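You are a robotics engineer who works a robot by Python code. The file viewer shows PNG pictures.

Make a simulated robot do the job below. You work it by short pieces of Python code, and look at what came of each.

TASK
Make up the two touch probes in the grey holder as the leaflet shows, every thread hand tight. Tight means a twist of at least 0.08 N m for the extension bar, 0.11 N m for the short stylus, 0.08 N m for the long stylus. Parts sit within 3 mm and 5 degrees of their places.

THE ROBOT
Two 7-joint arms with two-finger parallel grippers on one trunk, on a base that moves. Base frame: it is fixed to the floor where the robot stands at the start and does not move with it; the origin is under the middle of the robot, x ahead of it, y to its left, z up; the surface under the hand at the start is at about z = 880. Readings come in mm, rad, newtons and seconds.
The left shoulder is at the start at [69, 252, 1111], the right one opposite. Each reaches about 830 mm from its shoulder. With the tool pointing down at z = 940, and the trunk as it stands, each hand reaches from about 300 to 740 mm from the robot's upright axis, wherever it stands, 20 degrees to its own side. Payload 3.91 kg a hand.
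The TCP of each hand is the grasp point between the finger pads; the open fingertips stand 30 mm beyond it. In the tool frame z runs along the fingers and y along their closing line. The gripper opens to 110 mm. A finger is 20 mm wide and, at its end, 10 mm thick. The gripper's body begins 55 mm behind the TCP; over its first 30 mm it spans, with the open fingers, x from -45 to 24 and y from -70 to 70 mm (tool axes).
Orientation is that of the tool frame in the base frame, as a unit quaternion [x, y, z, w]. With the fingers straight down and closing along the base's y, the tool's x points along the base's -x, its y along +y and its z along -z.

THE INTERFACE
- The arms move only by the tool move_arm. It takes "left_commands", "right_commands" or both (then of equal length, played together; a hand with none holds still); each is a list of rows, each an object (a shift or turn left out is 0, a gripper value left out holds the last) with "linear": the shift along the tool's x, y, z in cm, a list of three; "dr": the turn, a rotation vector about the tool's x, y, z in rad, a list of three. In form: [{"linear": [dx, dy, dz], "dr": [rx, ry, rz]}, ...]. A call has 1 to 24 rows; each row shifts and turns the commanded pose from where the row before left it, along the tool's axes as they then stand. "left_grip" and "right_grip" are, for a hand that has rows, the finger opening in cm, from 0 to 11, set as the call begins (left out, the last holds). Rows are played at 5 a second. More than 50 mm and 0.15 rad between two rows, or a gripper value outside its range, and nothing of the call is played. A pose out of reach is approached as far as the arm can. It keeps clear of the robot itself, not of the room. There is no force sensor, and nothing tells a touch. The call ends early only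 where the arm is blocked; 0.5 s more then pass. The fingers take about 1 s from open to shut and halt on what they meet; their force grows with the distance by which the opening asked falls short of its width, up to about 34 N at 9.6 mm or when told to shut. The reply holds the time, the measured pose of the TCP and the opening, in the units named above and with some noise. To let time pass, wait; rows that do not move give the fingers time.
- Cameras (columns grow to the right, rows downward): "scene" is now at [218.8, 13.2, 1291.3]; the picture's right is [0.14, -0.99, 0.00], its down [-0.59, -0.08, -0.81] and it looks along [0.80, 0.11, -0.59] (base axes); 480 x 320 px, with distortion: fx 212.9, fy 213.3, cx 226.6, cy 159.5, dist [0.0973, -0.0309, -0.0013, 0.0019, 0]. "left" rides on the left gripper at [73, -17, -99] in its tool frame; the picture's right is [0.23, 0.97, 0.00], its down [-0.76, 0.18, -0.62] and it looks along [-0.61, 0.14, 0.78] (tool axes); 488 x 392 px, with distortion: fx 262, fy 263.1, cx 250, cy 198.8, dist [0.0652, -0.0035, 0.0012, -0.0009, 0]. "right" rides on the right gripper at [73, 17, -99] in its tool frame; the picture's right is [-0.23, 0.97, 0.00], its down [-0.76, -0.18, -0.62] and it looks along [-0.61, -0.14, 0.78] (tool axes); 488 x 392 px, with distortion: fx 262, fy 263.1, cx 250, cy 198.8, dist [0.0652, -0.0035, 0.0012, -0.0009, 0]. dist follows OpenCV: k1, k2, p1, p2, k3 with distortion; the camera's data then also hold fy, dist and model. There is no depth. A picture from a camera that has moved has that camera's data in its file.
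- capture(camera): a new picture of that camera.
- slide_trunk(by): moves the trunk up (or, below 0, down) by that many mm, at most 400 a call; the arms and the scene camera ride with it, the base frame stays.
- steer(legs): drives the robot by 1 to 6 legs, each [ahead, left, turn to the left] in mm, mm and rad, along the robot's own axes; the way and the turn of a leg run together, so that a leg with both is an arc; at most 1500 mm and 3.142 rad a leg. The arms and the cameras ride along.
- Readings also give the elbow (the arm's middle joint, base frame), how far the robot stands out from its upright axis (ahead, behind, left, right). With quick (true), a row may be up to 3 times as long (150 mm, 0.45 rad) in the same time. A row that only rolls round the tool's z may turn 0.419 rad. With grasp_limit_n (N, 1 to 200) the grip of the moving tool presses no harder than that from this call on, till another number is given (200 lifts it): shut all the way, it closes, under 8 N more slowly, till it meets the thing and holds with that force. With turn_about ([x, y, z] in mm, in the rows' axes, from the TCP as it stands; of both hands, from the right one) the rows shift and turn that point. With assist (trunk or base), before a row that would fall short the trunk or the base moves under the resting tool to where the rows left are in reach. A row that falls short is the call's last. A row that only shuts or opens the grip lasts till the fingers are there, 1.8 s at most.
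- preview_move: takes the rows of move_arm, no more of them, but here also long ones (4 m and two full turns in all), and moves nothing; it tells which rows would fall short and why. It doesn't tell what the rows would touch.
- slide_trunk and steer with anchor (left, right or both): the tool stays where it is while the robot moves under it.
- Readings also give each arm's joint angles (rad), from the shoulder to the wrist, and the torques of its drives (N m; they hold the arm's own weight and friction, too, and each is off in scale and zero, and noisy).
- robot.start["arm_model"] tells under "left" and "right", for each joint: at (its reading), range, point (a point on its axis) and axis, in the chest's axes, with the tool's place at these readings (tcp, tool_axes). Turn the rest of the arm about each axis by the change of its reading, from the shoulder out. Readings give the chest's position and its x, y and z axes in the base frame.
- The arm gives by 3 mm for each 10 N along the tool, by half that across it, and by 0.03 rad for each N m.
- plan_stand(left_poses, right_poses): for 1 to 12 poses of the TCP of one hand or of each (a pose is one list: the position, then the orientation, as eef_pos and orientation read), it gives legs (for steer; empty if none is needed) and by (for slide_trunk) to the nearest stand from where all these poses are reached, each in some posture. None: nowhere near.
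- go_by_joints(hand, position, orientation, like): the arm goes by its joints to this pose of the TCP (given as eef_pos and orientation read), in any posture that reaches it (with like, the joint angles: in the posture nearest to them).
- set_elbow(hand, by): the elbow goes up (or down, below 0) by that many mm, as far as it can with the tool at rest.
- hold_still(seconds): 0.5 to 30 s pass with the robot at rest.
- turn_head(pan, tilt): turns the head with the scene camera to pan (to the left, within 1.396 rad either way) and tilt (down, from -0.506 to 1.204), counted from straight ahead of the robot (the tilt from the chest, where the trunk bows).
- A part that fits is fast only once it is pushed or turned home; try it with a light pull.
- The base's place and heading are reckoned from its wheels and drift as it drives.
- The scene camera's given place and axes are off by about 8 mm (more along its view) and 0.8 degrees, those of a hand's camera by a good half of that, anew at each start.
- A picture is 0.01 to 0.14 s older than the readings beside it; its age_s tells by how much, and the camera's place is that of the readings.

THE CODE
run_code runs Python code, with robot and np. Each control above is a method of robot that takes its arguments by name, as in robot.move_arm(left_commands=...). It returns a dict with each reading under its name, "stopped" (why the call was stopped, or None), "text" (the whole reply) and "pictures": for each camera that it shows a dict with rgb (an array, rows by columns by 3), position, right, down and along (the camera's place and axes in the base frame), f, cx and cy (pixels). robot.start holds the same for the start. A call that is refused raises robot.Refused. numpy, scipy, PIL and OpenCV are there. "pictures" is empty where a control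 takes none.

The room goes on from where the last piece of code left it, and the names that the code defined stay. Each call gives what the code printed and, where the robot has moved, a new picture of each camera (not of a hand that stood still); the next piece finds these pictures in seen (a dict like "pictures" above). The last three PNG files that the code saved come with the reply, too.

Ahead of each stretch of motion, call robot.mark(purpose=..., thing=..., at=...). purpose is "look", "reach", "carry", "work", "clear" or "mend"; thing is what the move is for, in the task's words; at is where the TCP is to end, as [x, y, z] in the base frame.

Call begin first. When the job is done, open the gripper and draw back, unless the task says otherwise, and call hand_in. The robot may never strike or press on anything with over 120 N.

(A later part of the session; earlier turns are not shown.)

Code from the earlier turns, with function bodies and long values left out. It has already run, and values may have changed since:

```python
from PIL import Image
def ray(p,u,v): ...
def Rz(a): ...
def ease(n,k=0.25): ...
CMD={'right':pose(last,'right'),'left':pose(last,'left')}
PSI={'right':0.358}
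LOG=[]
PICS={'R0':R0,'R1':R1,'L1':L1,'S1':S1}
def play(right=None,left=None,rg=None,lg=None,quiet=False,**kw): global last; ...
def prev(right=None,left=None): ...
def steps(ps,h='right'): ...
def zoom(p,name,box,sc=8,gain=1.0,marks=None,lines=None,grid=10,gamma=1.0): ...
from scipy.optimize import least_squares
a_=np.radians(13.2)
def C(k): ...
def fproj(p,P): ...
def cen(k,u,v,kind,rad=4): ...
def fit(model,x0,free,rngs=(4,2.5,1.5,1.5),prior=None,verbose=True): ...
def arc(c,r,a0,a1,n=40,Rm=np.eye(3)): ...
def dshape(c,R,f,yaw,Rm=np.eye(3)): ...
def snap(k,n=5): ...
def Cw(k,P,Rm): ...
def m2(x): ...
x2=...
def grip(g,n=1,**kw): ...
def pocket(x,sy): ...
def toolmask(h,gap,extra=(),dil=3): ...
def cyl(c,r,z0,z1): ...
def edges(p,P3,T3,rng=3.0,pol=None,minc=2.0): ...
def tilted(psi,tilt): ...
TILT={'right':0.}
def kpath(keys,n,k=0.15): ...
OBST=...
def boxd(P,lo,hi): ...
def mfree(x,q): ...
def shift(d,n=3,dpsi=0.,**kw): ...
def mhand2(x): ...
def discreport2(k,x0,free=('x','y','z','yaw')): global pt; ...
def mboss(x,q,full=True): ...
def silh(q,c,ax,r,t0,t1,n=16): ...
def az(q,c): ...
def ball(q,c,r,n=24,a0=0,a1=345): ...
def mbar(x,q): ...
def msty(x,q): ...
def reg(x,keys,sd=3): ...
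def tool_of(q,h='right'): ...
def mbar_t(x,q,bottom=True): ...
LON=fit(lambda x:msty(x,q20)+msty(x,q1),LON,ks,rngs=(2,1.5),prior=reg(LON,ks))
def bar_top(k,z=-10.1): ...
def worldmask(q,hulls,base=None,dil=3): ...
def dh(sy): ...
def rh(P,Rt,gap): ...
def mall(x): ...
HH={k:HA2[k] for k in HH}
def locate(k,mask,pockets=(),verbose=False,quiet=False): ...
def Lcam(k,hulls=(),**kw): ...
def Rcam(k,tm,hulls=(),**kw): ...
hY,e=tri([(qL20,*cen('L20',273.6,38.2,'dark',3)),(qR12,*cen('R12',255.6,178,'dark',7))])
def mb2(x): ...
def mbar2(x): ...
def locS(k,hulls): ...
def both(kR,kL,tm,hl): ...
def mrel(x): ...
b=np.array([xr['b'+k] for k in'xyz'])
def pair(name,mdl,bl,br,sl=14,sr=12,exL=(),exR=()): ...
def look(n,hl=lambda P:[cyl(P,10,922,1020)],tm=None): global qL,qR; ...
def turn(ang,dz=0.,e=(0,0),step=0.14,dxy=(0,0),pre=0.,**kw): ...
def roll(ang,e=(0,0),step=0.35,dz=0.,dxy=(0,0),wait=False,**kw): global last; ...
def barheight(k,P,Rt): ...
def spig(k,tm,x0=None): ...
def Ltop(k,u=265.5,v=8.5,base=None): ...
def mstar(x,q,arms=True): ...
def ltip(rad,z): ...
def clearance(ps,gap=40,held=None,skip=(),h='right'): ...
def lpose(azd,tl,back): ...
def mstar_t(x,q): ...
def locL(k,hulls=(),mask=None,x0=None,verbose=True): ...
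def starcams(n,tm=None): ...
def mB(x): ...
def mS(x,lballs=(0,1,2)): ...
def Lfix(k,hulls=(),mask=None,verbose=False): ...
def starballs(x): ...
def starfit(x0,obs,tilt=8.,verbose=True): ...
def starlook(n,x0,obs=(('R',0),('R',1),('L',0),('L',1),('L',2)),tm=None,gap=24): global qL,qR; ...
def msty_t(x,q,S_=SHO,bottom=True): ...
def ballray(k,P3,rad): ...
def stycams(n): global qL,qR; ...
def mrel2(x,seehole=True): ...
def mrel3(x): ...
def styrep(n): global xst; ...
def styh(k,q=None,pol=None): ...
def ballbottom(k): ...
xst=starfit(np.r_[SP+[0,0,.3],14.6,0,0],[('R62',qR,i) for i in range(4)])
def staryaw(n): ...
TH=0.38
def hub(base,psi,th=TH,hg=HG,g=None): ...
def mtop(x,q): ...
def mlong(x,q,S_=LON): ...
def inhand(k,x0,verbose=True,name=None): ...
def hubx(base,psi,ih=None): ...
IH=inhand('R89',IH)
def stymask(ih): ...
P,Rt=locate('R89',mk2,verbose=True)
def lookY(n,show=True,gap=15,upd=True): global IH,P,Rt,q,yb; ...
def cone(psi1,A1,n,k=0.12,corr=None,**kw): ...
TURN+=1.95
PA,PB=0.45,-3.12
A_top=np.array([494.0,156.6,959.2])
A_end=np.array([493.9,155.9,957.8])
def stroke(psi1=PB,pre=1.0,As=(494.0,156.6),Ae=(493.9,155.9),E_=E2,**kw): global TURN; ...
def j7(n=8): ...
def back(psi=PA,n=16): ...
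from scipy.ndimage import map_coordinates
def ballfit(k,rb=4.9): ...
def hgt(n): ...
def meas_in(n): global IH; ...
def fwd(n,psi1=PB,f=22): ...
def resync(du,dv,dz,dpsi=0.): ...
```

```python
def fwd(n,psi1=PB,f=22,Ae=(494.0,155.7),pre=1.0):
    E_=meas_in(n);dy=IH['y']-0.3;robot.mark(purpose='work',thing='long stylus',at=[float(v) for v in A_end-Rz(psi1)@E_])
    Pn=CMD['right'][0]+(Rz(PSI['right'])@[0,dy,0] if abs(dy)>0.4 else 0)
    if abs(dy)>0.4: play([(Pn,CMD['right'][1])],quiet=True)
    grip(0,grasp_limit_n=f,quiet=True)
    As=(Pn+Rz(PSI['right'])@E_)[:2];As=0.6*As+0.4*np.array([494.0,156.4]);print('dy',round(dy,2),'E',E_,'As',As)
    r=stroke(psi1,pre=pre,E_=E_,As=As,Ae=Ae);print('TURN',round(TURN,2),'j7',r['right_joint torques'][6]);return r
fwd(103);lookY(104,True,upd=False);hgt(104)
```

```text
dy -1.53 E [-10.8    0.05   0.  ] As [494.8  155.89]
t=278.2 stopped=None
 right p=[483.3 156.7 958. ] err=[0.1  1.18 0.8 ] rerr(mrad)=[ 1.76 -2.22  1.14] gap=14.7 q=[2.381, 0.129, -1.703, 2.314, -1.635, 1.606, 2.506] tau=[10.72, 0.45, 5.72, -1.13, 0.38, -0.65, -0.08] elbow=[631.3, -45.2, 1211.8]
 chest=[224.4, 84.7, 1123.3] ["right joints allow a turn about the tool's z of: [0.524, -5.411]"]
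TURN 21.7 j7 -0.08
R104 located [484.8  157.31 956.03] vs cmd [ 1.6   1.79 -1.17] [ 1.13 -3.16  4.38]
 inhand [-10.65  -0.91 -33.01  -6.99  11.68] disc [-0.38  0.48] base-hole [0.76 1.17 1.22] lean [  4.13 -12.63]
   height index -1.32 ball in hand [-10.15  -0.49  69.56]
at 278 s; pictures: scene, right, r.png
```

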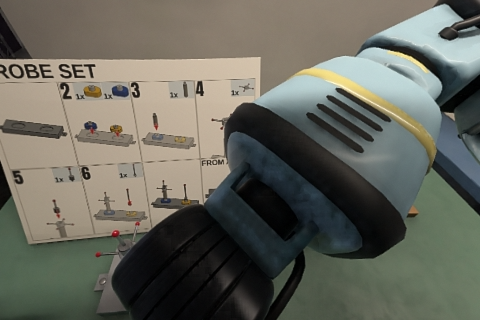

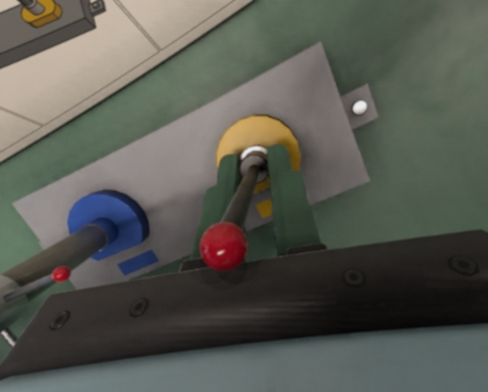

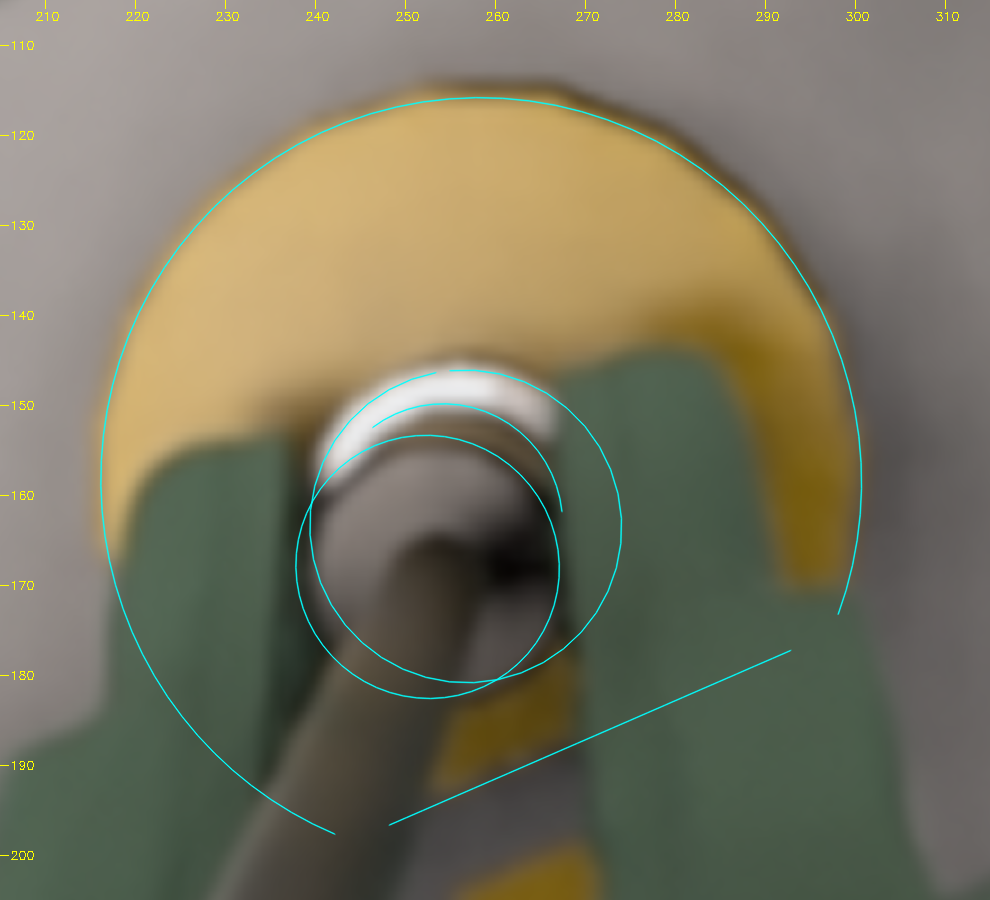

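```python
A_top[:2]=[495.0,155.6]
back();lookY(105,False,upd=False,gap=27);hgt(105)
fwd(105);lookY(106,True,upd=False);hgt(106)
```

```text
released: rerr [ 3.37 -4.17  3.47] j7 -0.24
steps (np.float64(3.1), np.float64(0.266))
t=282.4 stopped=None
 right p=[505.7 162.3 957.6] err=[ 0.28  1.72 -1.  ] rerr(mrad)=[3.94 4.83 2.82] gap=26.6 q=[2.136, 0.321, -1.576, 1.93, -1.127, 1.581, -1.628] tau=[16.01, 0.87, 6.63, -0.67, 0.7, 0.01, -0.14] elbow=[659.9, -103.6, 1134.5]
 chest=[224.4, 84.9, 1123.2] ["right joints allow a turn about the tool's z of: [4.712, -1.396]"]
R105 located [505.71 161.56 956.28] vs cmd [ 0.29  0.98 -2.32] [-1.56  5.52  1.14]
 inhand [-10.97   1.17 -34.96   8.76 -18.88] disc [0.07 0.98] base-hole [-0.09 -0.08 -0.45] lean [ 21.63 -11.61]
   height index -2.21 ball in hand [-10.24   1.13  68.43]
dy 0.87 E [-10.97   0.05   0.  ] As [494.69 156.54]
t=289.4 stopped=None
 right p=[483.2 156.9 956.7] err=[ 0.17  1.39 -0.5 ] rerr(mrad)=[ 5.72  1.75 12.1 ] gap=14.5 q=[2.4, 0.131, -1.719, 2.321, -1.635, 1.576, 2.503] tau=[10.44, 2.33, 4.21, -1.06, 0.58, -0.34, 0.0] elbow=[632.7, -49.8, 1217.2]
 chest=[224.1, 84.8, 1123.6] ["right joints allow a turn about the tool's z of: [0.524, -5.411]"]
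TURN 25.27 j7 0.0
R106 located [483.98 156.73 955.51] vs cmd [ 0.95  1.22 -1.69] [ 7.  -1.  12.5]
 inhand [-11.68   0.34 -33.13  -7.81  -3.94] disc [0.2  0.33] base-hole [ 0.33 -0.19  0.56] lean [ 6.71 -2.8 ]
   height index -2.01 ball in hand [-11.29  -0.91  69.39]
at 289 s; pictures: scene, r.png
```

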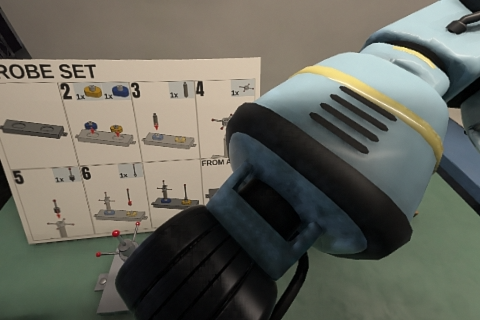

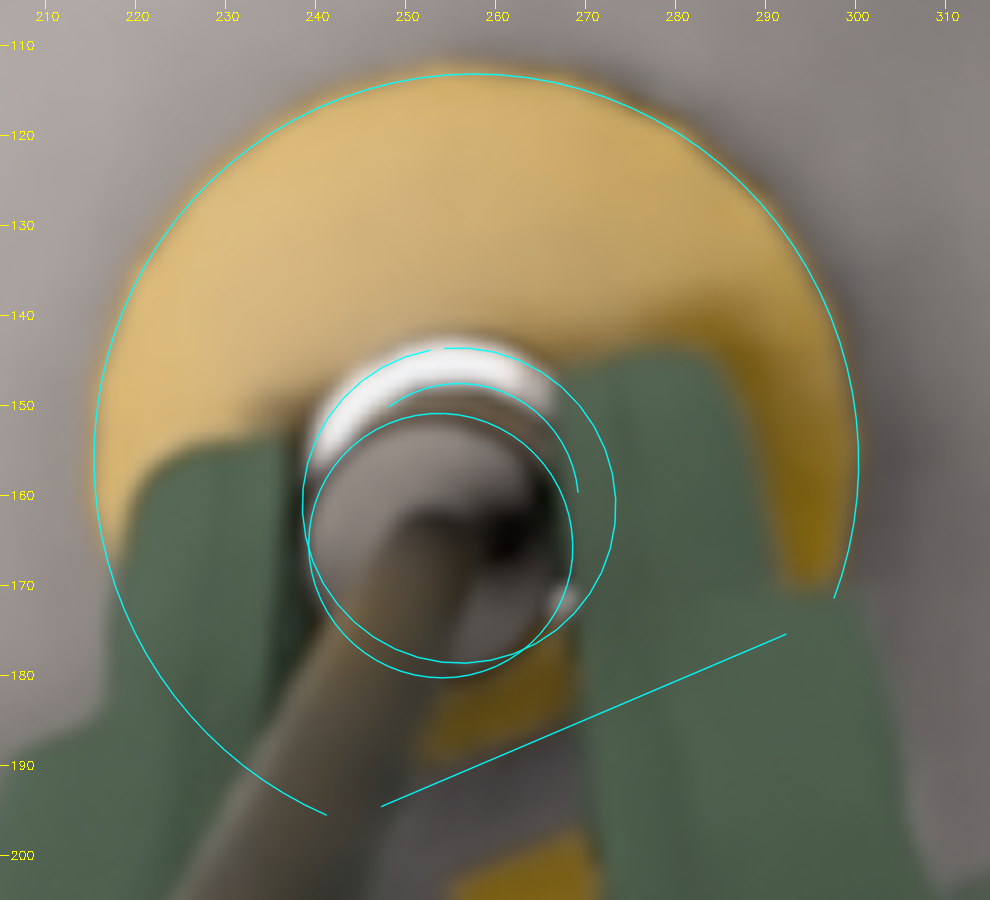

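```python
def tq(n=5):
    v=[];g=[]
    for i in range(n):
        r=robot.hold_still(seconds=0.5);v.append(r['right_joint torques']);g.append(r['right_finger_gap'])
    v=np.array(v);print('j7',v[:,6],'mean',v[:,6].mean().round(3),'j5,j6',v[:,4:6].mean(0),'gap',np.mean(g));return v[:,6].mean()
t1=tq(5)
print([ (r['t'],r['right_joint torques'][6],r['right_finger_gap']) for r in LOG[-36:]])
```

```text
j7 [-0.07 -0.03  0.02  0.   -0.06] mean -0.028 j5,j6 [ 0.49 -0.3 ] gap 14.5
[(201.4, -0.15, 30.3), (206.7, -0.06, 34.4), (208.5, -0.08, 34.4), (209.2, -0.25, 34.4), (210.6, -0.16, 14.8), (215.5, -0.14, 14.8), (216.6, -0.18, 14.8), (217.5, -0.22, 14.8), (221.0, -0.06, 14.8), (224.2, -0.17, 14.8), (225.0, -0.17, 26.6), (228.8, -0.06, 26.6), (230.2, -0.19, 14.6), (235.4, -0.13, 14.6), (236.0, -0.19, 26.8), (239.7, -0.16, 26.8), (240.7, -0.09, 14.7), (245.9, -0.15, 14.7), (246.6, -0.09, 26.8), (250.2, -0.09, 26.8), (251.4, -0.12, 14.9), (256.6, -0.15, 14.9), (257.1, -0.12, 26.9), (260.6, -0.19, 26.9), (261.6, -0.15, 14.6), (266.9, -0.07, 14.6), (267.7, -0.18, 27.0), (271.4, -0.06, 27.0), (271.9, -0.16, 27.0), (273.0, -0.13, 14.9), (278.2, -0.08, 14.7), (278.8, -0.24, 26.6), (282.4, -0.14, 26.6), (283.0, -0.08, 26.6), (284.0, -0.12, 14.5), (289.4, 0.0, 14.5)]
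at 292 s; pictures: scene
```

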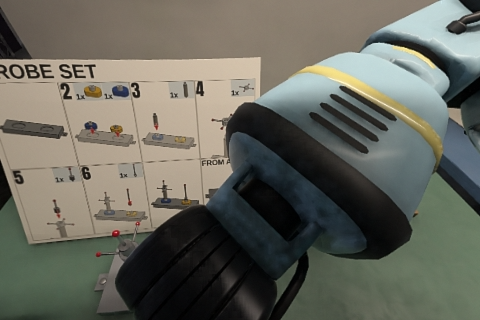

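```python
E_=np.array([-11.4,0.05,0.]);p0=PSI['right'];A0=CMD['right'][0]+Rz(p0)@E_
ps=[(A0-Rz(p0-a)@E_,tilted(p0-a,TH)) for a in(0.06,0.14,0.22,0.28)]
print(clearance([(p+[1.5,1,-2],R_) for p,R_ in ps],gap=15,skip=('Y',)),prev(ps))
robot.mark(purpose='work',thing='long stylus',at=[float(v) for v in ps[-1][0]])
r=play([CMD['right']]*2+ps,rg=0,grasp_limit_n=34);PSI['right']=p0-0.28;TURN+=0.28
t2=tq(5)
lookY(107,True,upd=False);hgt(107)
snap('L107');zoom(C('L107'),'l.png',(150,0,310,120),6,gamma=0.7)
```

```text
{'leaf': (76, 'fing', 3), 'asm': (13, 'body', 3), 'forearm': 206} every row is in reach
t=293.4 stopped=None
 right p=[483.2 161.5 958.5] err=[-0.22  2.83  1.3 ] rerr(mrad)=[ 5.06  4.32 12.2 ] gap=14.7 q=[2.393, 0.086, -1.716, 2.238, -1.541, 1.627, 2.726] tau=[11.92, 2.28, 5.5, -1.81, 0.35, 0.11, -0.02] elbow=[625.3, -31.1, 1216.1]
 chest=[224.2, 85.0, 1123.6] ["right joints allow a turn about the tool's z of: [0.175, -5.585]"]
j7 [ 0.05  0.05 -0.02  0.06  0.03] mean 0.034 j5,j6 [0.33 0.04] gap 14.6
R107 located [483.85 160.4  955.83] vs cmd [ 0.43  1.73 -1.37] [ 3.    4.64 11.29]
 inhand [-12.4    0.7  -33.28   2.28  -5.41] disc [0.29 0.55] base-hole [ 0.1  -0.65  0.65] lean [3.77 2.84]
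   height index -1.45 ball in hand [-11.1   -0.52  69.64]
L107 tool from cam [ 368.8   405.67 1024.12] err [-1.3  -1.51  1.05] [-4.81  1.07 -3.97]
at 296 s; pictures: scene, right, r.png, l.png
```

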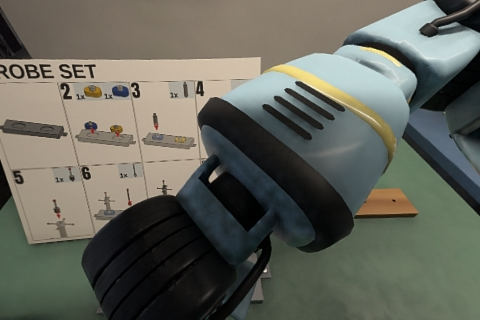

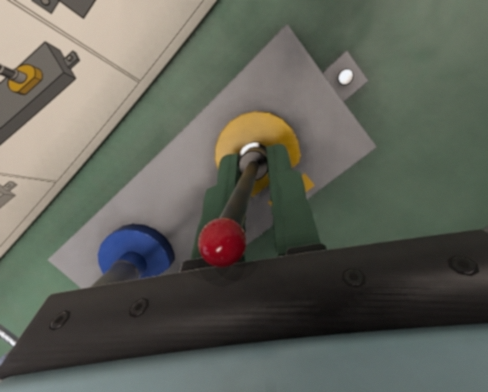

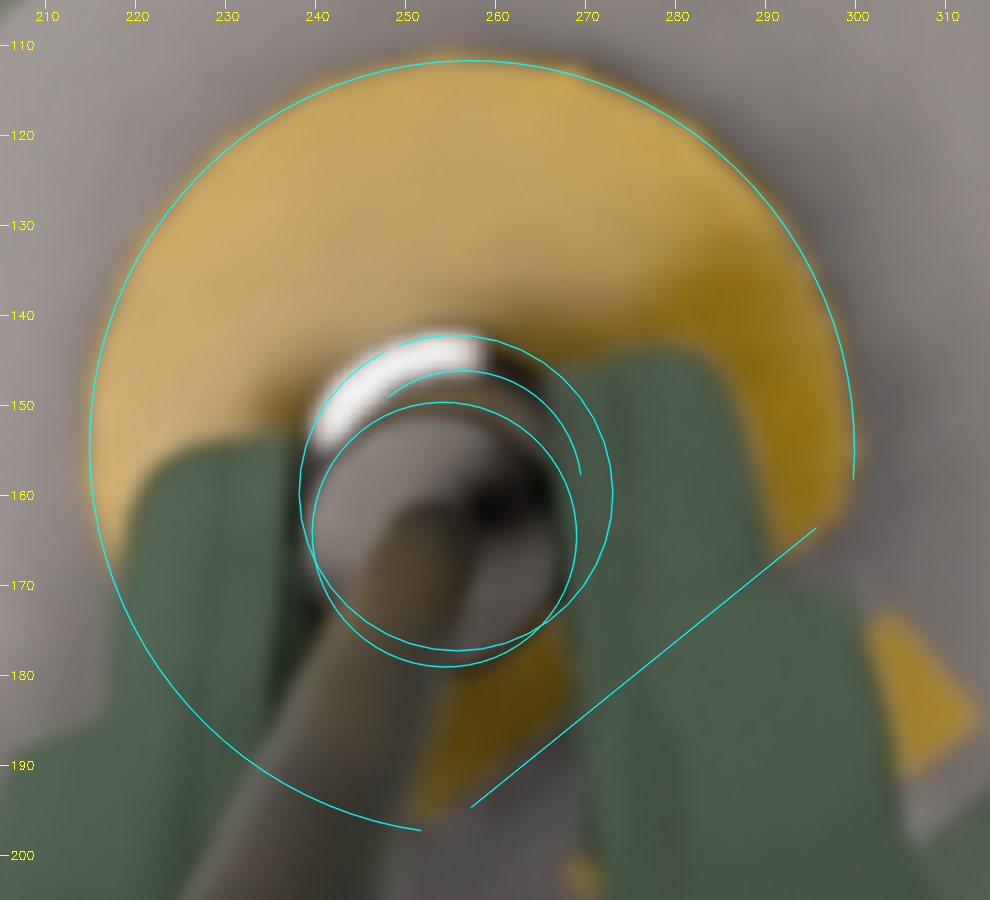

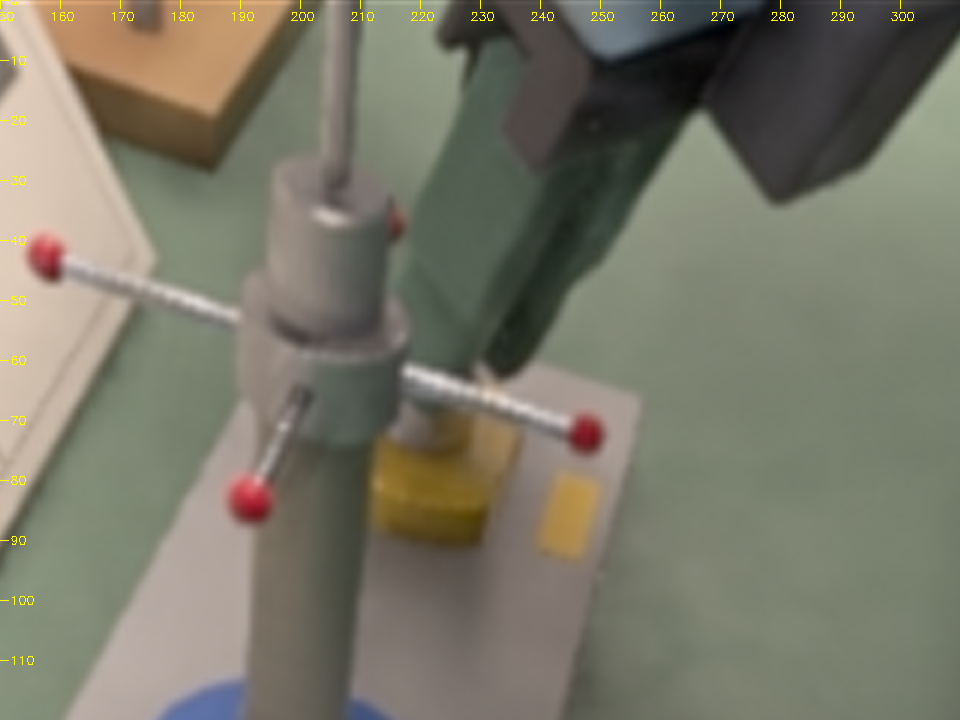

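```python
cY=np.array([495.4,157.3,921.8])
OBST['long']=np.vstack([arc(cY+[0,0,z],7.7,0,330,12)[0] for z in(2,9,16.5)]+[arc(cY+[0,0,z],2.6,0,300,6)[0] for z in np.arange(20,101,4)]+[arc(cY+[0,0,105.1+dz],np.sqrt(24-dz*dz),0,330,12)[0] for dz in(-3,0,3,4.8)])
def clr(ps,gap):
    o=[]
    for P_,Rm in ps:
        P_=P_+[0.8,1.5,-1.7];r_=[]
        for nm in('long','asm'):
            Q=(OBST[nm]-P_)@Rm;Qc=Q@Rz(a_)
            r_.append(round(float(min(boxd(Q,[-11,gap/2,-55],[11,gap/2+17,30]),boxd(Q,[-11,-gap/2-17,-55],[11,-gap/2,30]),boxd(Q,[-45,-70,-135],[24,70,-55]),boxd(Qc,[45,-24,-150],[112,24,-80])))))
        o.append(tuple(r_))
    return o
p0=PSI['right'];A0=CMD['right'][0]+Rz(p0)@E_
kp=lambda dz,psi,th,du=0:(A0+[0,0,dz]-Rz(psi)@(E_-[du,0,0]),psi,th)
keys=[kp(20,p0+0.1,TH,2),kp(70,p0+0.45,TH-0.03,6),kp(128,p0+0.8,0.3,14),((470,70,1112),-2.2,0.2),((470,-70,1110),-1.6,0.08)]
ps,Ke=kpath(keys,19,0.2)
ps=[CMD['right']]*2+ps
Pl,Rl=CMD['left'];Le2=Pl-65*Rl[:,2]+np.array([-15,0,0]);lp=[(Pl+(Le2-Pl)*t,Rl) for t in ease(8,0.3)]
print(steps(ps),clr(ps,44),clearance(ps,44,skip=('long','Y')),prev(ps,lp),Le2)
```

```text
(np.float64(26.9), np.float64(0.123)) [(7, 14), (7, 14), (7, 22), (9, 33), (20, 37), (20, 40), (18, 41), (17, 49), (19, 65), (31, 81), (40, 95), (53, 120), (71, 146), (89, 168), (108, 190), (131, 214), (155, 239), (178, 251), (195, 262), (200, 271), (204, 276)] {'leaf': (72, 'fing', 1), 'asm': (16, 'body', 1), 'forearm': 207} right hand would fall short: row 6, 7, 8, 9, 10, 11, 12, 13, 14, 15, 16, 17, 18, 19, 20, 21 (row 6: the arm would meet the robot's body; short by 9.0 mm and 0.07 rad; the last pose is in reach with the trunk moved by -50.0 mm; with assist the robot looks for a place from which the rows are in reach) [ 333.87  465.54 1042.27]
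at 296 s; pictures: scene
```

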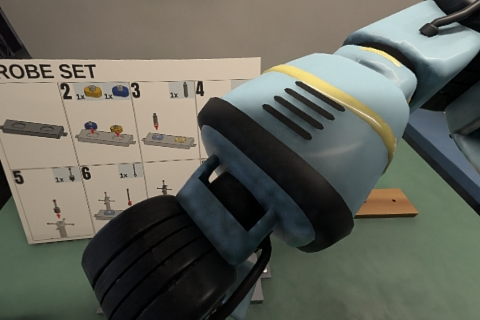

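```python
def kq(dz,psi,th,du=0):
    Rm=tilted(psi,th);tip=A0+[0,0,-27.9+dz]+Rz(psi)@[du,0,0];return (tip-30*Rm[:,2],psi,th)
for keys in ([kq(28,p0+0.3,TH-0.02,1),kq(70,p0+0.75,0.2,3),kq(128,p0+1.15,0.06,6),((505,70,1105),-1.85,0.03),((520,-90,1100),-1.3,0.)],
             [kq(15,p0+0.5,TH,1),kq(45,p0+1.2,0.33,8),kq(95,p0+1.7,0.25,45),((505,0,1090),-1.4,0.12),((520,-90,1100),-1.3,0.)]):
    ps,Ke=kpath(keys,21,0.2);ps=[CMD['right']]*2+ps
    t=prev(ps,lp);print(steps(ps),clr(ps,44),clearance(ps,44,skip=('long','Y')),t)
    if t=='every row is in reach': break
```

```text
(np.float64(34.9), np.float64(0.14)) [(7, 14), (7, 14), (7, 19), (5, 27), (7, 38), (16, 40), (19, 41), (17, 41), (17, 41), (17, 47), (17, 62), (27, 79), (34, 93), (42, 119), (66, 152), (91, 180), (117, 198), (145, 213), (166, 231), (176, 249), (185, 264), (193, 275), (198, 282)] {'leaf': (72, 'fing', 1), 'asm': (16, 'body', 1), 'forearm': 207} every row is in reach
at 296 s; pictures: scene
```

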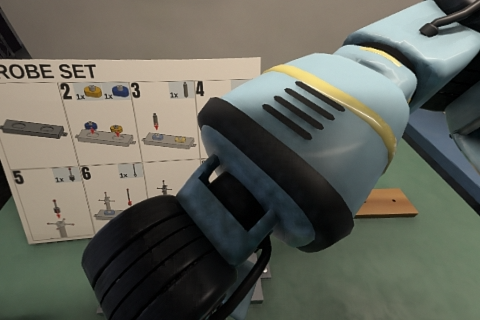

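```python
keys=[kq(28,p0+0.3,TH,3),kq(70,p0+0.75,0.22,5),kq(128,p0+1.15,0.06,7),((505,70,1105),-1.85,0.03),((520,-90,1100),-1.3,0.)]
ps,Ke=kpath(keys,21,0.2);t=prev(ps,lp);print(steps(ps),clr(ps,44),t)
assert t=='every row is in reach'
robot.mark(purpose='clear',thing='long stylus',at=[520.,-90.,1100.])
r=grip(44,grasp_limit_n=200)
assert r['right_finger_gap']>38
lookY(108,False,upd=False,gap=44);hgt(108)
r=play(ps,lp);PSI['right']=Ke[3];TILT['right']=Ke[4]
snap('S109',8);snap('L109',8);snap('R109')
zoom(C('S109'),'s.png',(85,195,285,320),5,gamma=0.8)
zoom(C('L109'),'l.png',(130,0,290,160),6,gamma=0.8)
```

```text
(np.float64(35.0), np.float64(0.141)) [(8, 19), (6, 27), (9, 38), (18, 40), (19, 41), (18, 41), (17, 42), (17, 48), (17, 63), (27, 79), (34, 92), (42, 118), (65, 151), (91, 179), (117, 198), (145, 213), (166, 231), (176, 248), (185, 264), (193, 275), (198, 282)] right hand would fall short: row 5, 19, 20, 21 (row 5: the arm would meet the robot's body; short by 9.0 mm and 0.105 rad; another posture of the arm reaches the last pose; with assist the robot looks for a place from which the rows are in reach)
Traceback (most recent call last):
  File "code138", line 3, in <module>
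    assert t=='every row is in reach'
           ^^^^^^^^^^^^^^^^^^^^^^^^^^
AssertionError
at 296 s; pictures: scene
```

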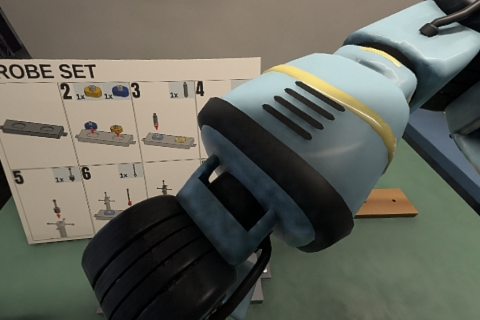

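```python
keys=[kq(6,p0+0.55,TH,1.5),kq(22,p0+1.2,TH,5),kq(62,p0+1.7,0.33,35),((503,20,1070),-1.45,0.2),((515,-90,1095),-1.35,0.1)]
ps,Ke=kpath(keys,22,0.15);t=prev(ps,lp);print(steps(ps),clr(ps,44),clearance(ps,44,skip=('long','Y')),t)
# margin: the same path 15 mm higher
print(prev([(p+[0,0,min(15,5*i)],R_) for i,(p,R_) in enumerate(ps)]))
```

```text
(np.float64(32.4), np.float64(0.159)) [(7, 16), (7, 19), (8, 24), (8, 30), (8, 36), (7, 44), (7, 50), (8, 53), (10, 57), (15, 63), (19, 70), (21, 82), (29, 98), (44, 119), (66, 149), (94, 181), (123, 204), (151, 227), (177, 250), (191, 270), (201, 283), (207, 291)] {'leaf': (73, 'fing', 0), 'asm': (18, 'body', 0), 'forearm': 208} every row is in reach
every row is in reach
at 296 s; pictures: scene
```

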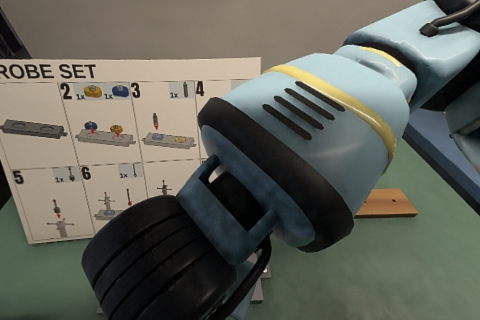

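```python
ps,Ke=kpath(keys,24,0.15);t=prev(ps,lp);print(steps(ps),t)
assert t=='every row is in reach' and steps(ps)[1]<0.15
robot.mark(purpose='clear',thing='long stylus',at=[515.,-90.,1095.])
r=grip(44,grasp_limit_n=200)
assert r['right_finger_gap']>38
lookY(108,False,upd=False,gap=44);hgt(108)
r=play(ps,lp);PSI['right']=Ke[3];TILT['right']=Ke[4]
snap('S109',8);snap('L109',8);snap('R109')
zoom(C('S109'),'s.png',(85,195,285,320),5,gamma=0.8)
zoom(C('L109'),'l.png',(130,0,290,160),6,gamma=0.8)
```

```text
(np.float64(29.5), np.float64(0.146)) every row is in reach
t=296.7 stopped=None
 right p=[481.6 161.  955.2] err=[-1.82  2.33 -2.  ] rerr(mrad)=[-4.56  3.59  8.42] gap=43.4 q=[2.391, 0.079, -1.719, 2.232, -1.539, 1.63, 2.726] tau=[12.68, 2.87, 5.94, -1.22, 0.03, 0.42, -0.19] elbow=[626.4, -31.8, 1215.8]
 chest=[224.3, 84.8, 1123.6] ["right joints allow a turn about the tool's z of: [0.175, -5.585]"]
R108 located [483.77 160.33 954.42] vs cmd [ 0.35  1.66 -2.78] [-3.16  2.72 11.63]
 inhand [-12.43   1.06 -32.25  -2.49  -3.96] disc [0.41 0.45] base-hole [-0.09 -1.17  0.32] lean [6.08 6.41]
   height index -1.42 ball in hand [-11.85   0.13  71.08]
t=302.0 stopped=None
 right p=[ 514.9  -87.4 1093. ] err=[-0.1  2.6 -2. ] rerr(mrad)=[ 3.79  1.62 10.56] gap=43.4 q=[2.543, 1.272, -1.286, 2.503, -0.869, 1.759, -0.084] tau=[7.3, -3.32, 3.89, -4.0, 0.25, -0.03, -0.11] elbow=[539.2, -397.2, 1174.3]
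 left p=[ 333.5  465.1 1041.2] err=[-0.37 -0.44 -1.07] rerr(mrad)=[-4.06  2.76 -2.05] gap=30.3 q=[2.136, 1.899, -1.662, 2.246, 2.796, -1.244, 1.662] tau=[1.76, -0.38, 8.39, 1.81, 0.89, -0.02, 0.14] elbow=[-34.2, 599.9, 1106.2]
 chest=[225.1, 84.8, 1119.8] ["left joints allow a turn about the tool's z of: [4.887, -1.396]", "right joints allow a turn about the tool's z of: [3.142, -3.142]"]
L109 tool from cam [ 334.23  464.76 1042.55] err [ 0.36 -0.78  0.28] [-4.09  2.7  -2.77]
R109 tool from cam [ 516.55  -88.27 1091.84] err [ 1.55  1.73 -3.16] [ 5.76  0.73 10.86]
at 302 s; pictures: scene, right, left, s.png, l.png
```

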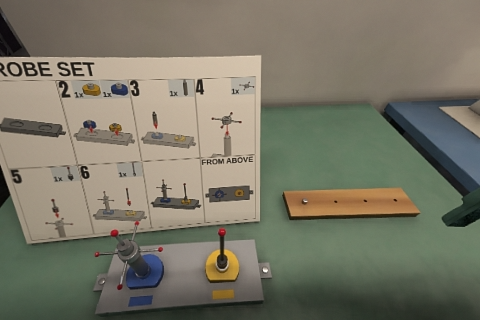

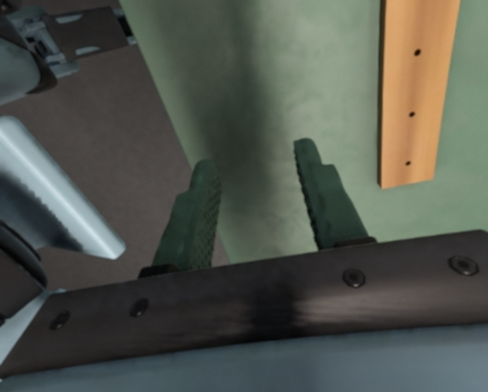

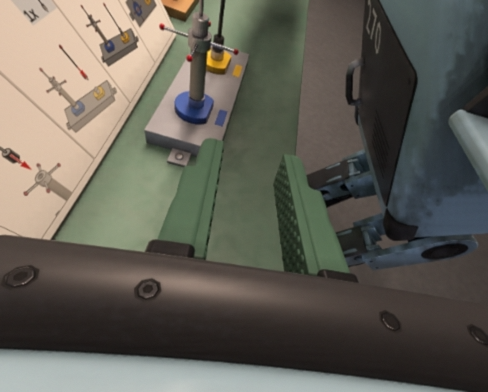

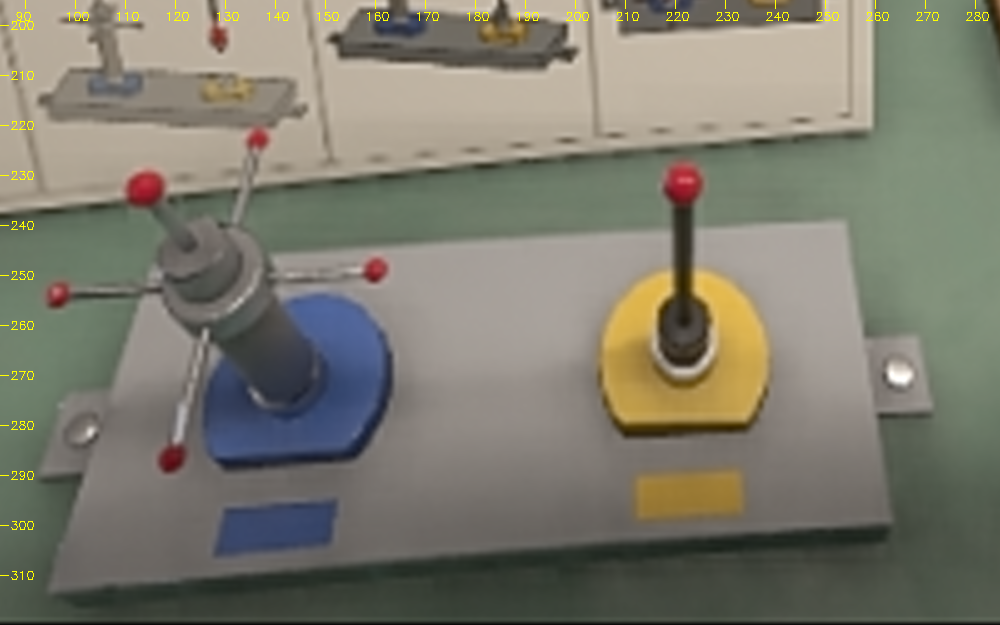

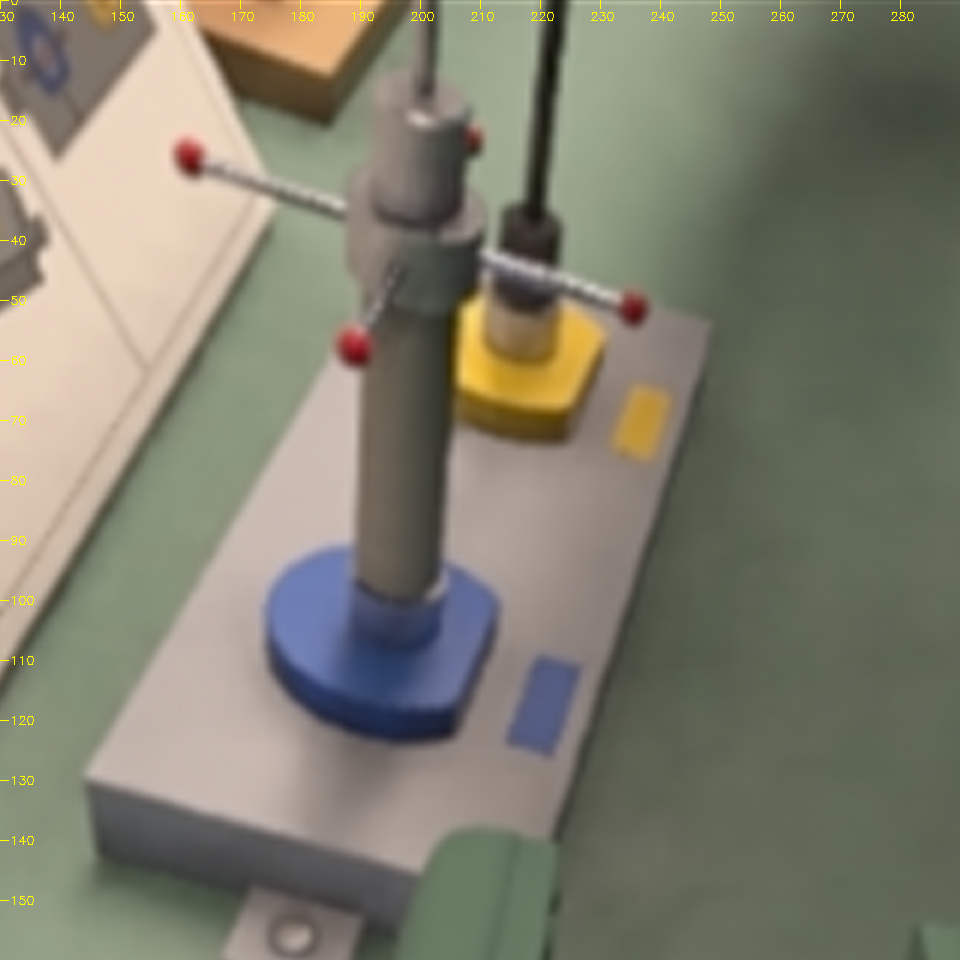

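```python
hul=[cyl(b,11,922,1046),cyl(cY,9,922,1032)]+[np.array([xst[:3],B_])[[0,1,1]]+[[0,0,2],[2,2,2],[-2,-2,-2]] for B_ in starballs(xst)]
qs=locS('S109',hul);ql=locL('L109',hul)
x=starfit(xst,[('S109',qs,i) for i in range(4)]+[('L109',ql,i) for i in(0,1,2)])
print('star yaw',x[3].round(2),'holder',round(HH['yaw'],2),'centre vs pocket',x[:2]-pocket(HH,1)[:2])
for nm,sy,z in(('blue',1,b[2]),('yellow',-1,hY[2])):
    c=pocket(HH,sy);qa=dict(qs,mask=worldmask(qs,hul,None,1));qb=dict(ql,mask=worldmask(ql,hul,None,1))
    y=dict(x=c[0],y=c[1],z=z-x2['hb'],yaw=HH['yaw']+180)
    y=fit(lambda y:mboss(y,qa)[2:]+mboss(y,qb)[2:],y,['x','y','z','yaw'],rngs=(2,1.5,1.5),verbose=False)
    print(nm,'offset',np.array([y['x']-c[0],y['y']-c[1],y['z']-(z-x2['hb'])]),'yaw off',round(y['yaw']-180-HH['yaw'],2))
for nm,u,z,c in(('long',(221.7,231.7),cY[2]+105.1,pocket(HH,-1)),('short',(114,232.5),1042.,pocket(HH,1))):
    o,d=ray(qs,*cen('S109',*u,'red',7));print(nm,'ball off the pocket axis',(o+d*(z-o[2])/d[2])[:2]-c[:2])
zoom(qs,'s.png',(0,50,270,250),4,gamma=0.9,grid=0)
zoom(ql,'l.png',(180,5,245,80),13,gamma=0.8,lines=[fproj(ql,arc(cY+[0,0,h_],r_,0,360,40)[0]) for h_,r_ in((0,10.2),(16.5,7.65))])
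```

```text
{'px': 1.48, 'py': 5.12, 'pz': -2.12, 'ra': -12.18, 'rb': -0.01, 'rc': -3.49} n 206 med 0.12
{'px': 0.16, 'py': 0.26, 'pz': -3.12, 'ra': -3.48, 'rb': -2.11, 'rc': -1.31} n 161 med 0.06
star [465.12 273.23 993.68  14.63  -0.37  -3.84] res px [ 0.   0.4 -0.2  0.2  0.1  0.4  0.2  0.3 -0.5 -0.1 -0.8  0.  -0.1 -0.4]
star yaw 14.63 holder 14.54 centre vs pocket [-0.21 -0.33]
blue offset [-0.23 -0.07 -0.28] yaw off -4.41
yellow offset [ 0.61  0.07 -0.46] yaw off -2.38
long ball off the pocket axis [0.12 0.27]
short ball off the pocket axis [-0.29 -0.07]
at 302 s; pictures: s.png, l.png
```

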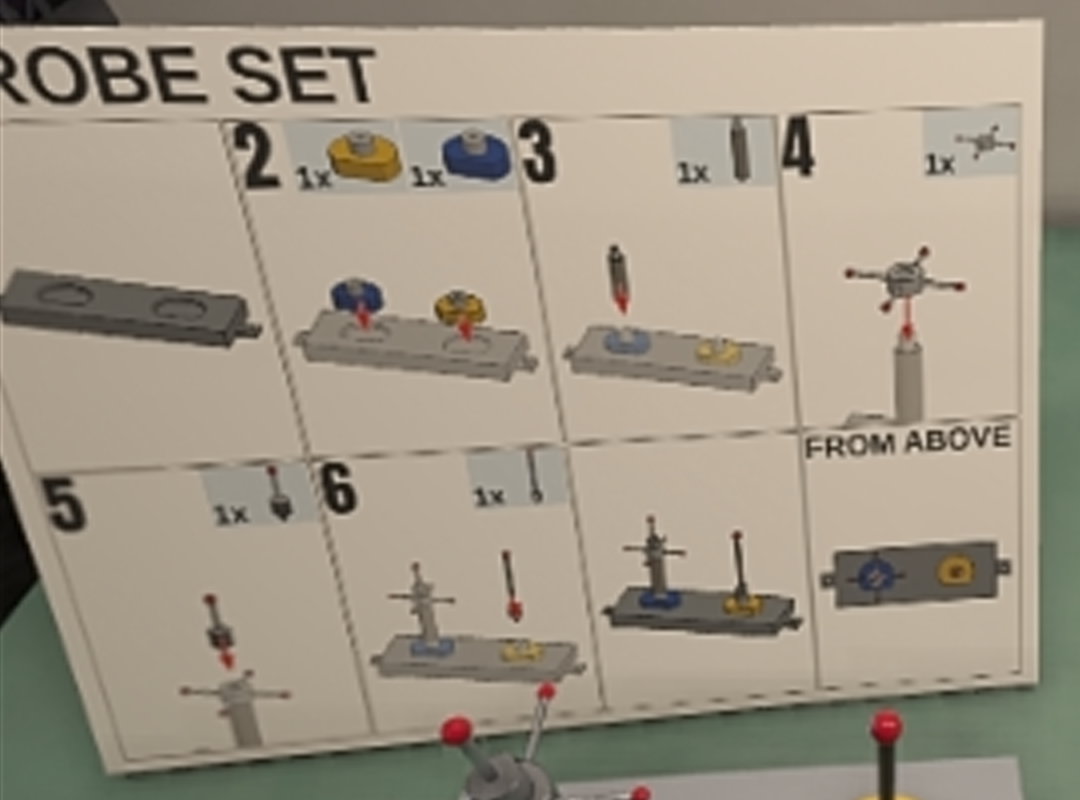

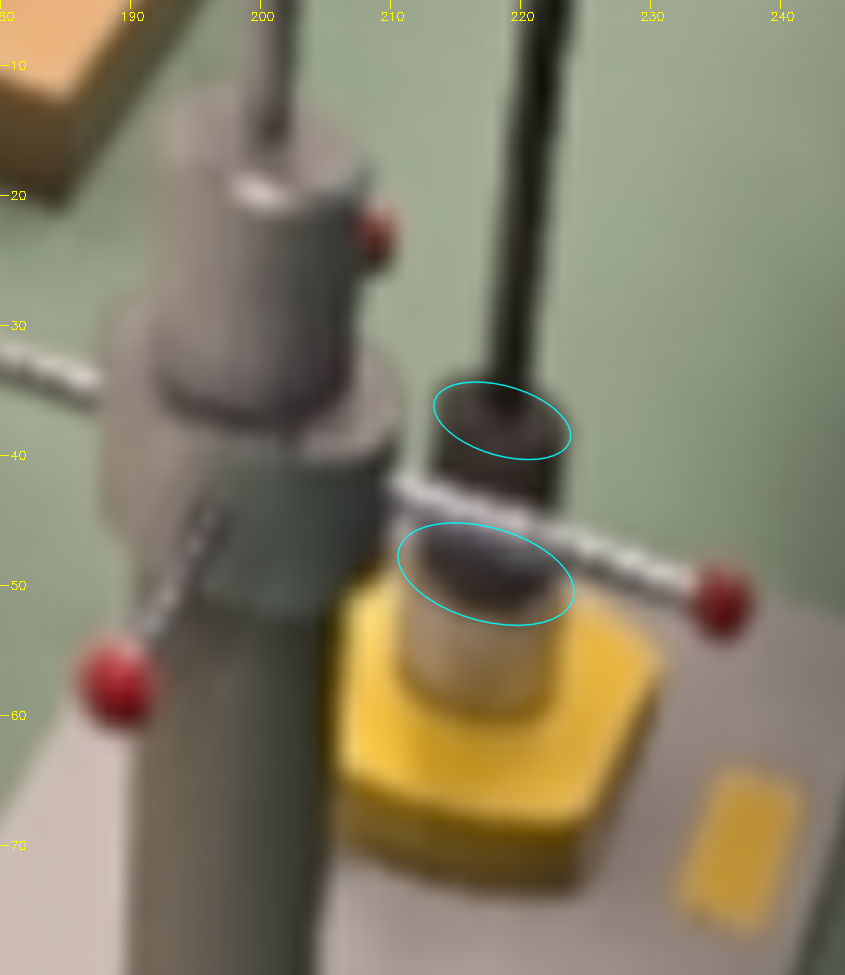

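```python
print(x2,{k:round(float(v),2) for k,v in HH.items()})
def flatyaw(k,sy,gap,name=None):
    mk=toolmask('right',gap,stymask(dict(x=-11.3,y=0,z=-33)),2);q0=C(k);mk2=worldmask(q0,[cyl(b,11,922,1046),cyl(b,42,985,993)],mk,3)
    P,Rt=locate(k,mk2,quiet=True);q=Cw(k,P,Rt);q['mask']=worldmask(q,[cyl(b,11,915,1046)]+hul[2:],mk,2)
    c=pocket(HH,sy);z=(b[2] if sy>0 else hY[2])-x2['hb']
    y=dict(x=c[0],y=c[1],z=z,yaw=HH['yaw']+180-2.5,f=x2['f'])
    def m(y):
        A,F=dshape([y['x'],y['y'],y['z']],x2['R'],y['f'],y['yaw']);return [(q,*A,None),(q,*F,None)]
    y=fit(m,y,['x','y','yaw','f'],rngs=(2,1.5,1.5),prior={'f':(x2['f'],0.5),'x':(c[0],1),'y':(c[1],1)},verbose=False)
    n=edges(q,*m(y)[1][1:3],1.5)[2].sum()
    print(k,sy,'yaw off',round(y['yaw']-180-HH['yaw'],2),'xy',np.array([y['x'],y['y']])-c[:2],'f',round(y['f'],2),'flat pts',n)
    u=fproj(q,[c[0],c[1],z])[0].astype(int)
    return zoom(q,name,(u[0]-60,u[1]-75,u[0]+60,u[1]+60),4,gamma=0.6,lines=[fproj(q,m_[1]) for m_ in m(y)],grid=0)
ims=[]
for k,g in(('R89',15),('R90',15),('R95',27),('R99',27),('R105',27),('R93',15),('R100',15),('R106',15),('R108',44)):
    ims.append(flatyaw(k,1,g))
Image.fromarray(np.vstack([np.hstack([ims[0],ims[4]]),np.hstack([ims[7],ims[8]])])).save('r.png')
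for k,g in(('R89',15),('R95',27),('R105',27),('R108',44)): flatyaw(k,-1,g)
```

```text
{'x': np.float64(885.2878348583359), 'y': np.float64(12.975447575673899), 'z': np.float64(892.9132074445122), 'R': np.float64(26.73552774680311), 'f': np.float64(18.948262642665462), 'yaw': np.float64(-2.103166087142493), 'hb': np.float64(12.401192905740384), 'rb': np.float64(10.21586320647628), 'xb': np.float64(873.7300086306906), 'yb': np.float64(163.2892135348281), 'yawb': np.float64(139.9023586805714), 'th': np.float64(14.90743345252304)} {'x': 480.4, 'y': 215.39, 'z': 899.57, 'yaw': 14.54, 'W': 89.38, 'Ln': 239.48, 'ox': 0.01, 'sp': 120.17, 'R': 27.11, 'f': 19.47, 'dp': 5.32, 'lx': -34.55, 'lw': 11.3, 'll': 32.0}
R89 1 yaw off -0.06 xy [-0.32 -0.07] f 19.43 flat pts 21
R90 1 yaw off -0.29 xy [-0.21  0.  ] f 19.48 flat pts 21
R95 1 yaw off 0.97 xy [-0.17 -0.  ] f 19.44 flat pts 16
R99 1 yaw off -0.5 xy [-0.05  0.08] f 19.61 flat pts 15
R105 1 yaw off -0.42 xy [0.12 0.08] f 19.84 flat pts 15
R93 1 yaw off -1.54 xy [-0.28 -0.1 ] f 18.55 flat pts 21
R100 1 yaw off -1.5 xy [-0.26 -0.17] f 18.55 flat pts 24
R106 1 yaw off -1.49 xy [-0.24 -0.24] f 18.5 flat pts 24
R108 1 yaw off 3.22 xy [-0.17 -0.19] f 18.95 flat pts 0
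R89 -1 yaw off -0.34 xy [ 0.33 -0.25] f 19.1 flat pts 24
R95 -1 yaw off -1.61 xy [-0.21  0.72] f 18.51 flat pts 24
R105 -1 yaw off -0.58 xy [-0.53  0.74] f 18.6 flat pts 24
R108 -1 yaw off -2.02 xy [-0.02  0.02] f 18.59 flat pts 22
at 302 s; pictures: r.png
```

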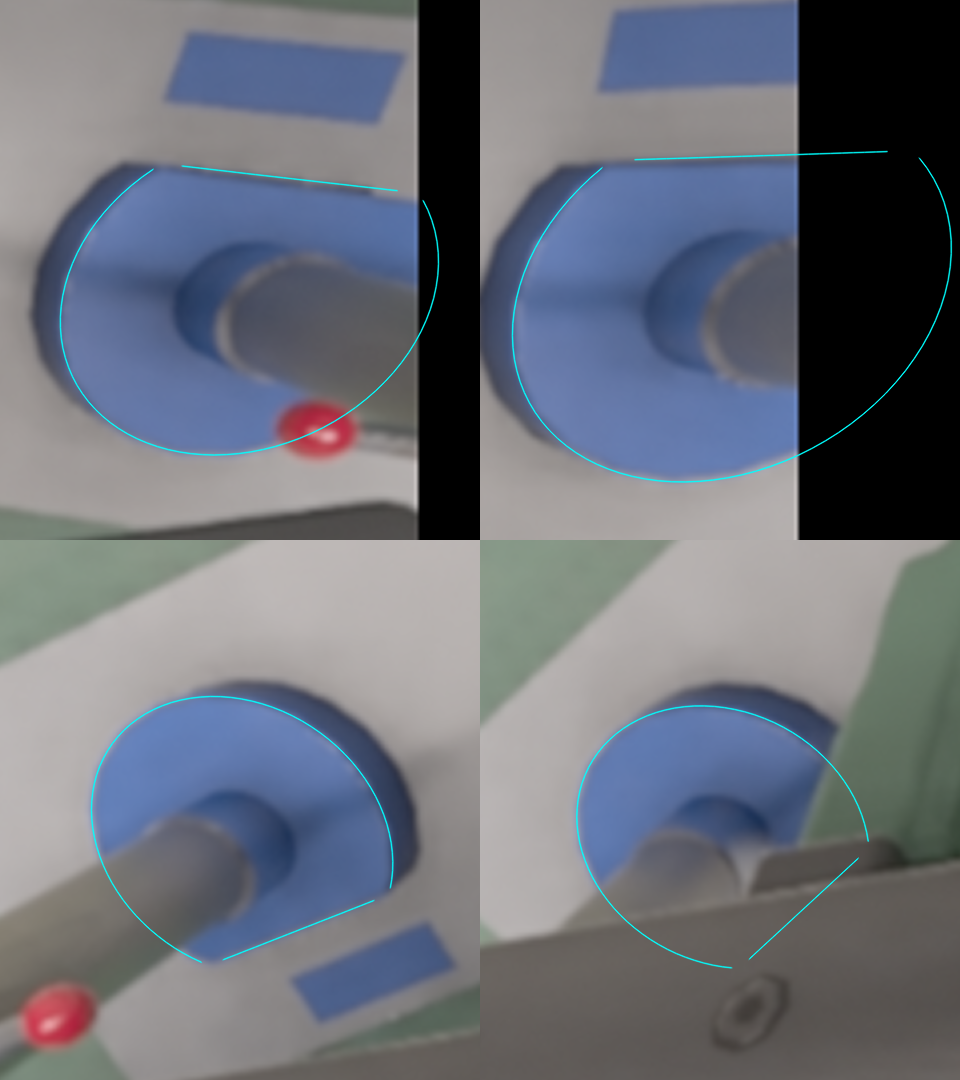

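Request:
hand_in()

```text
Handed in.
```

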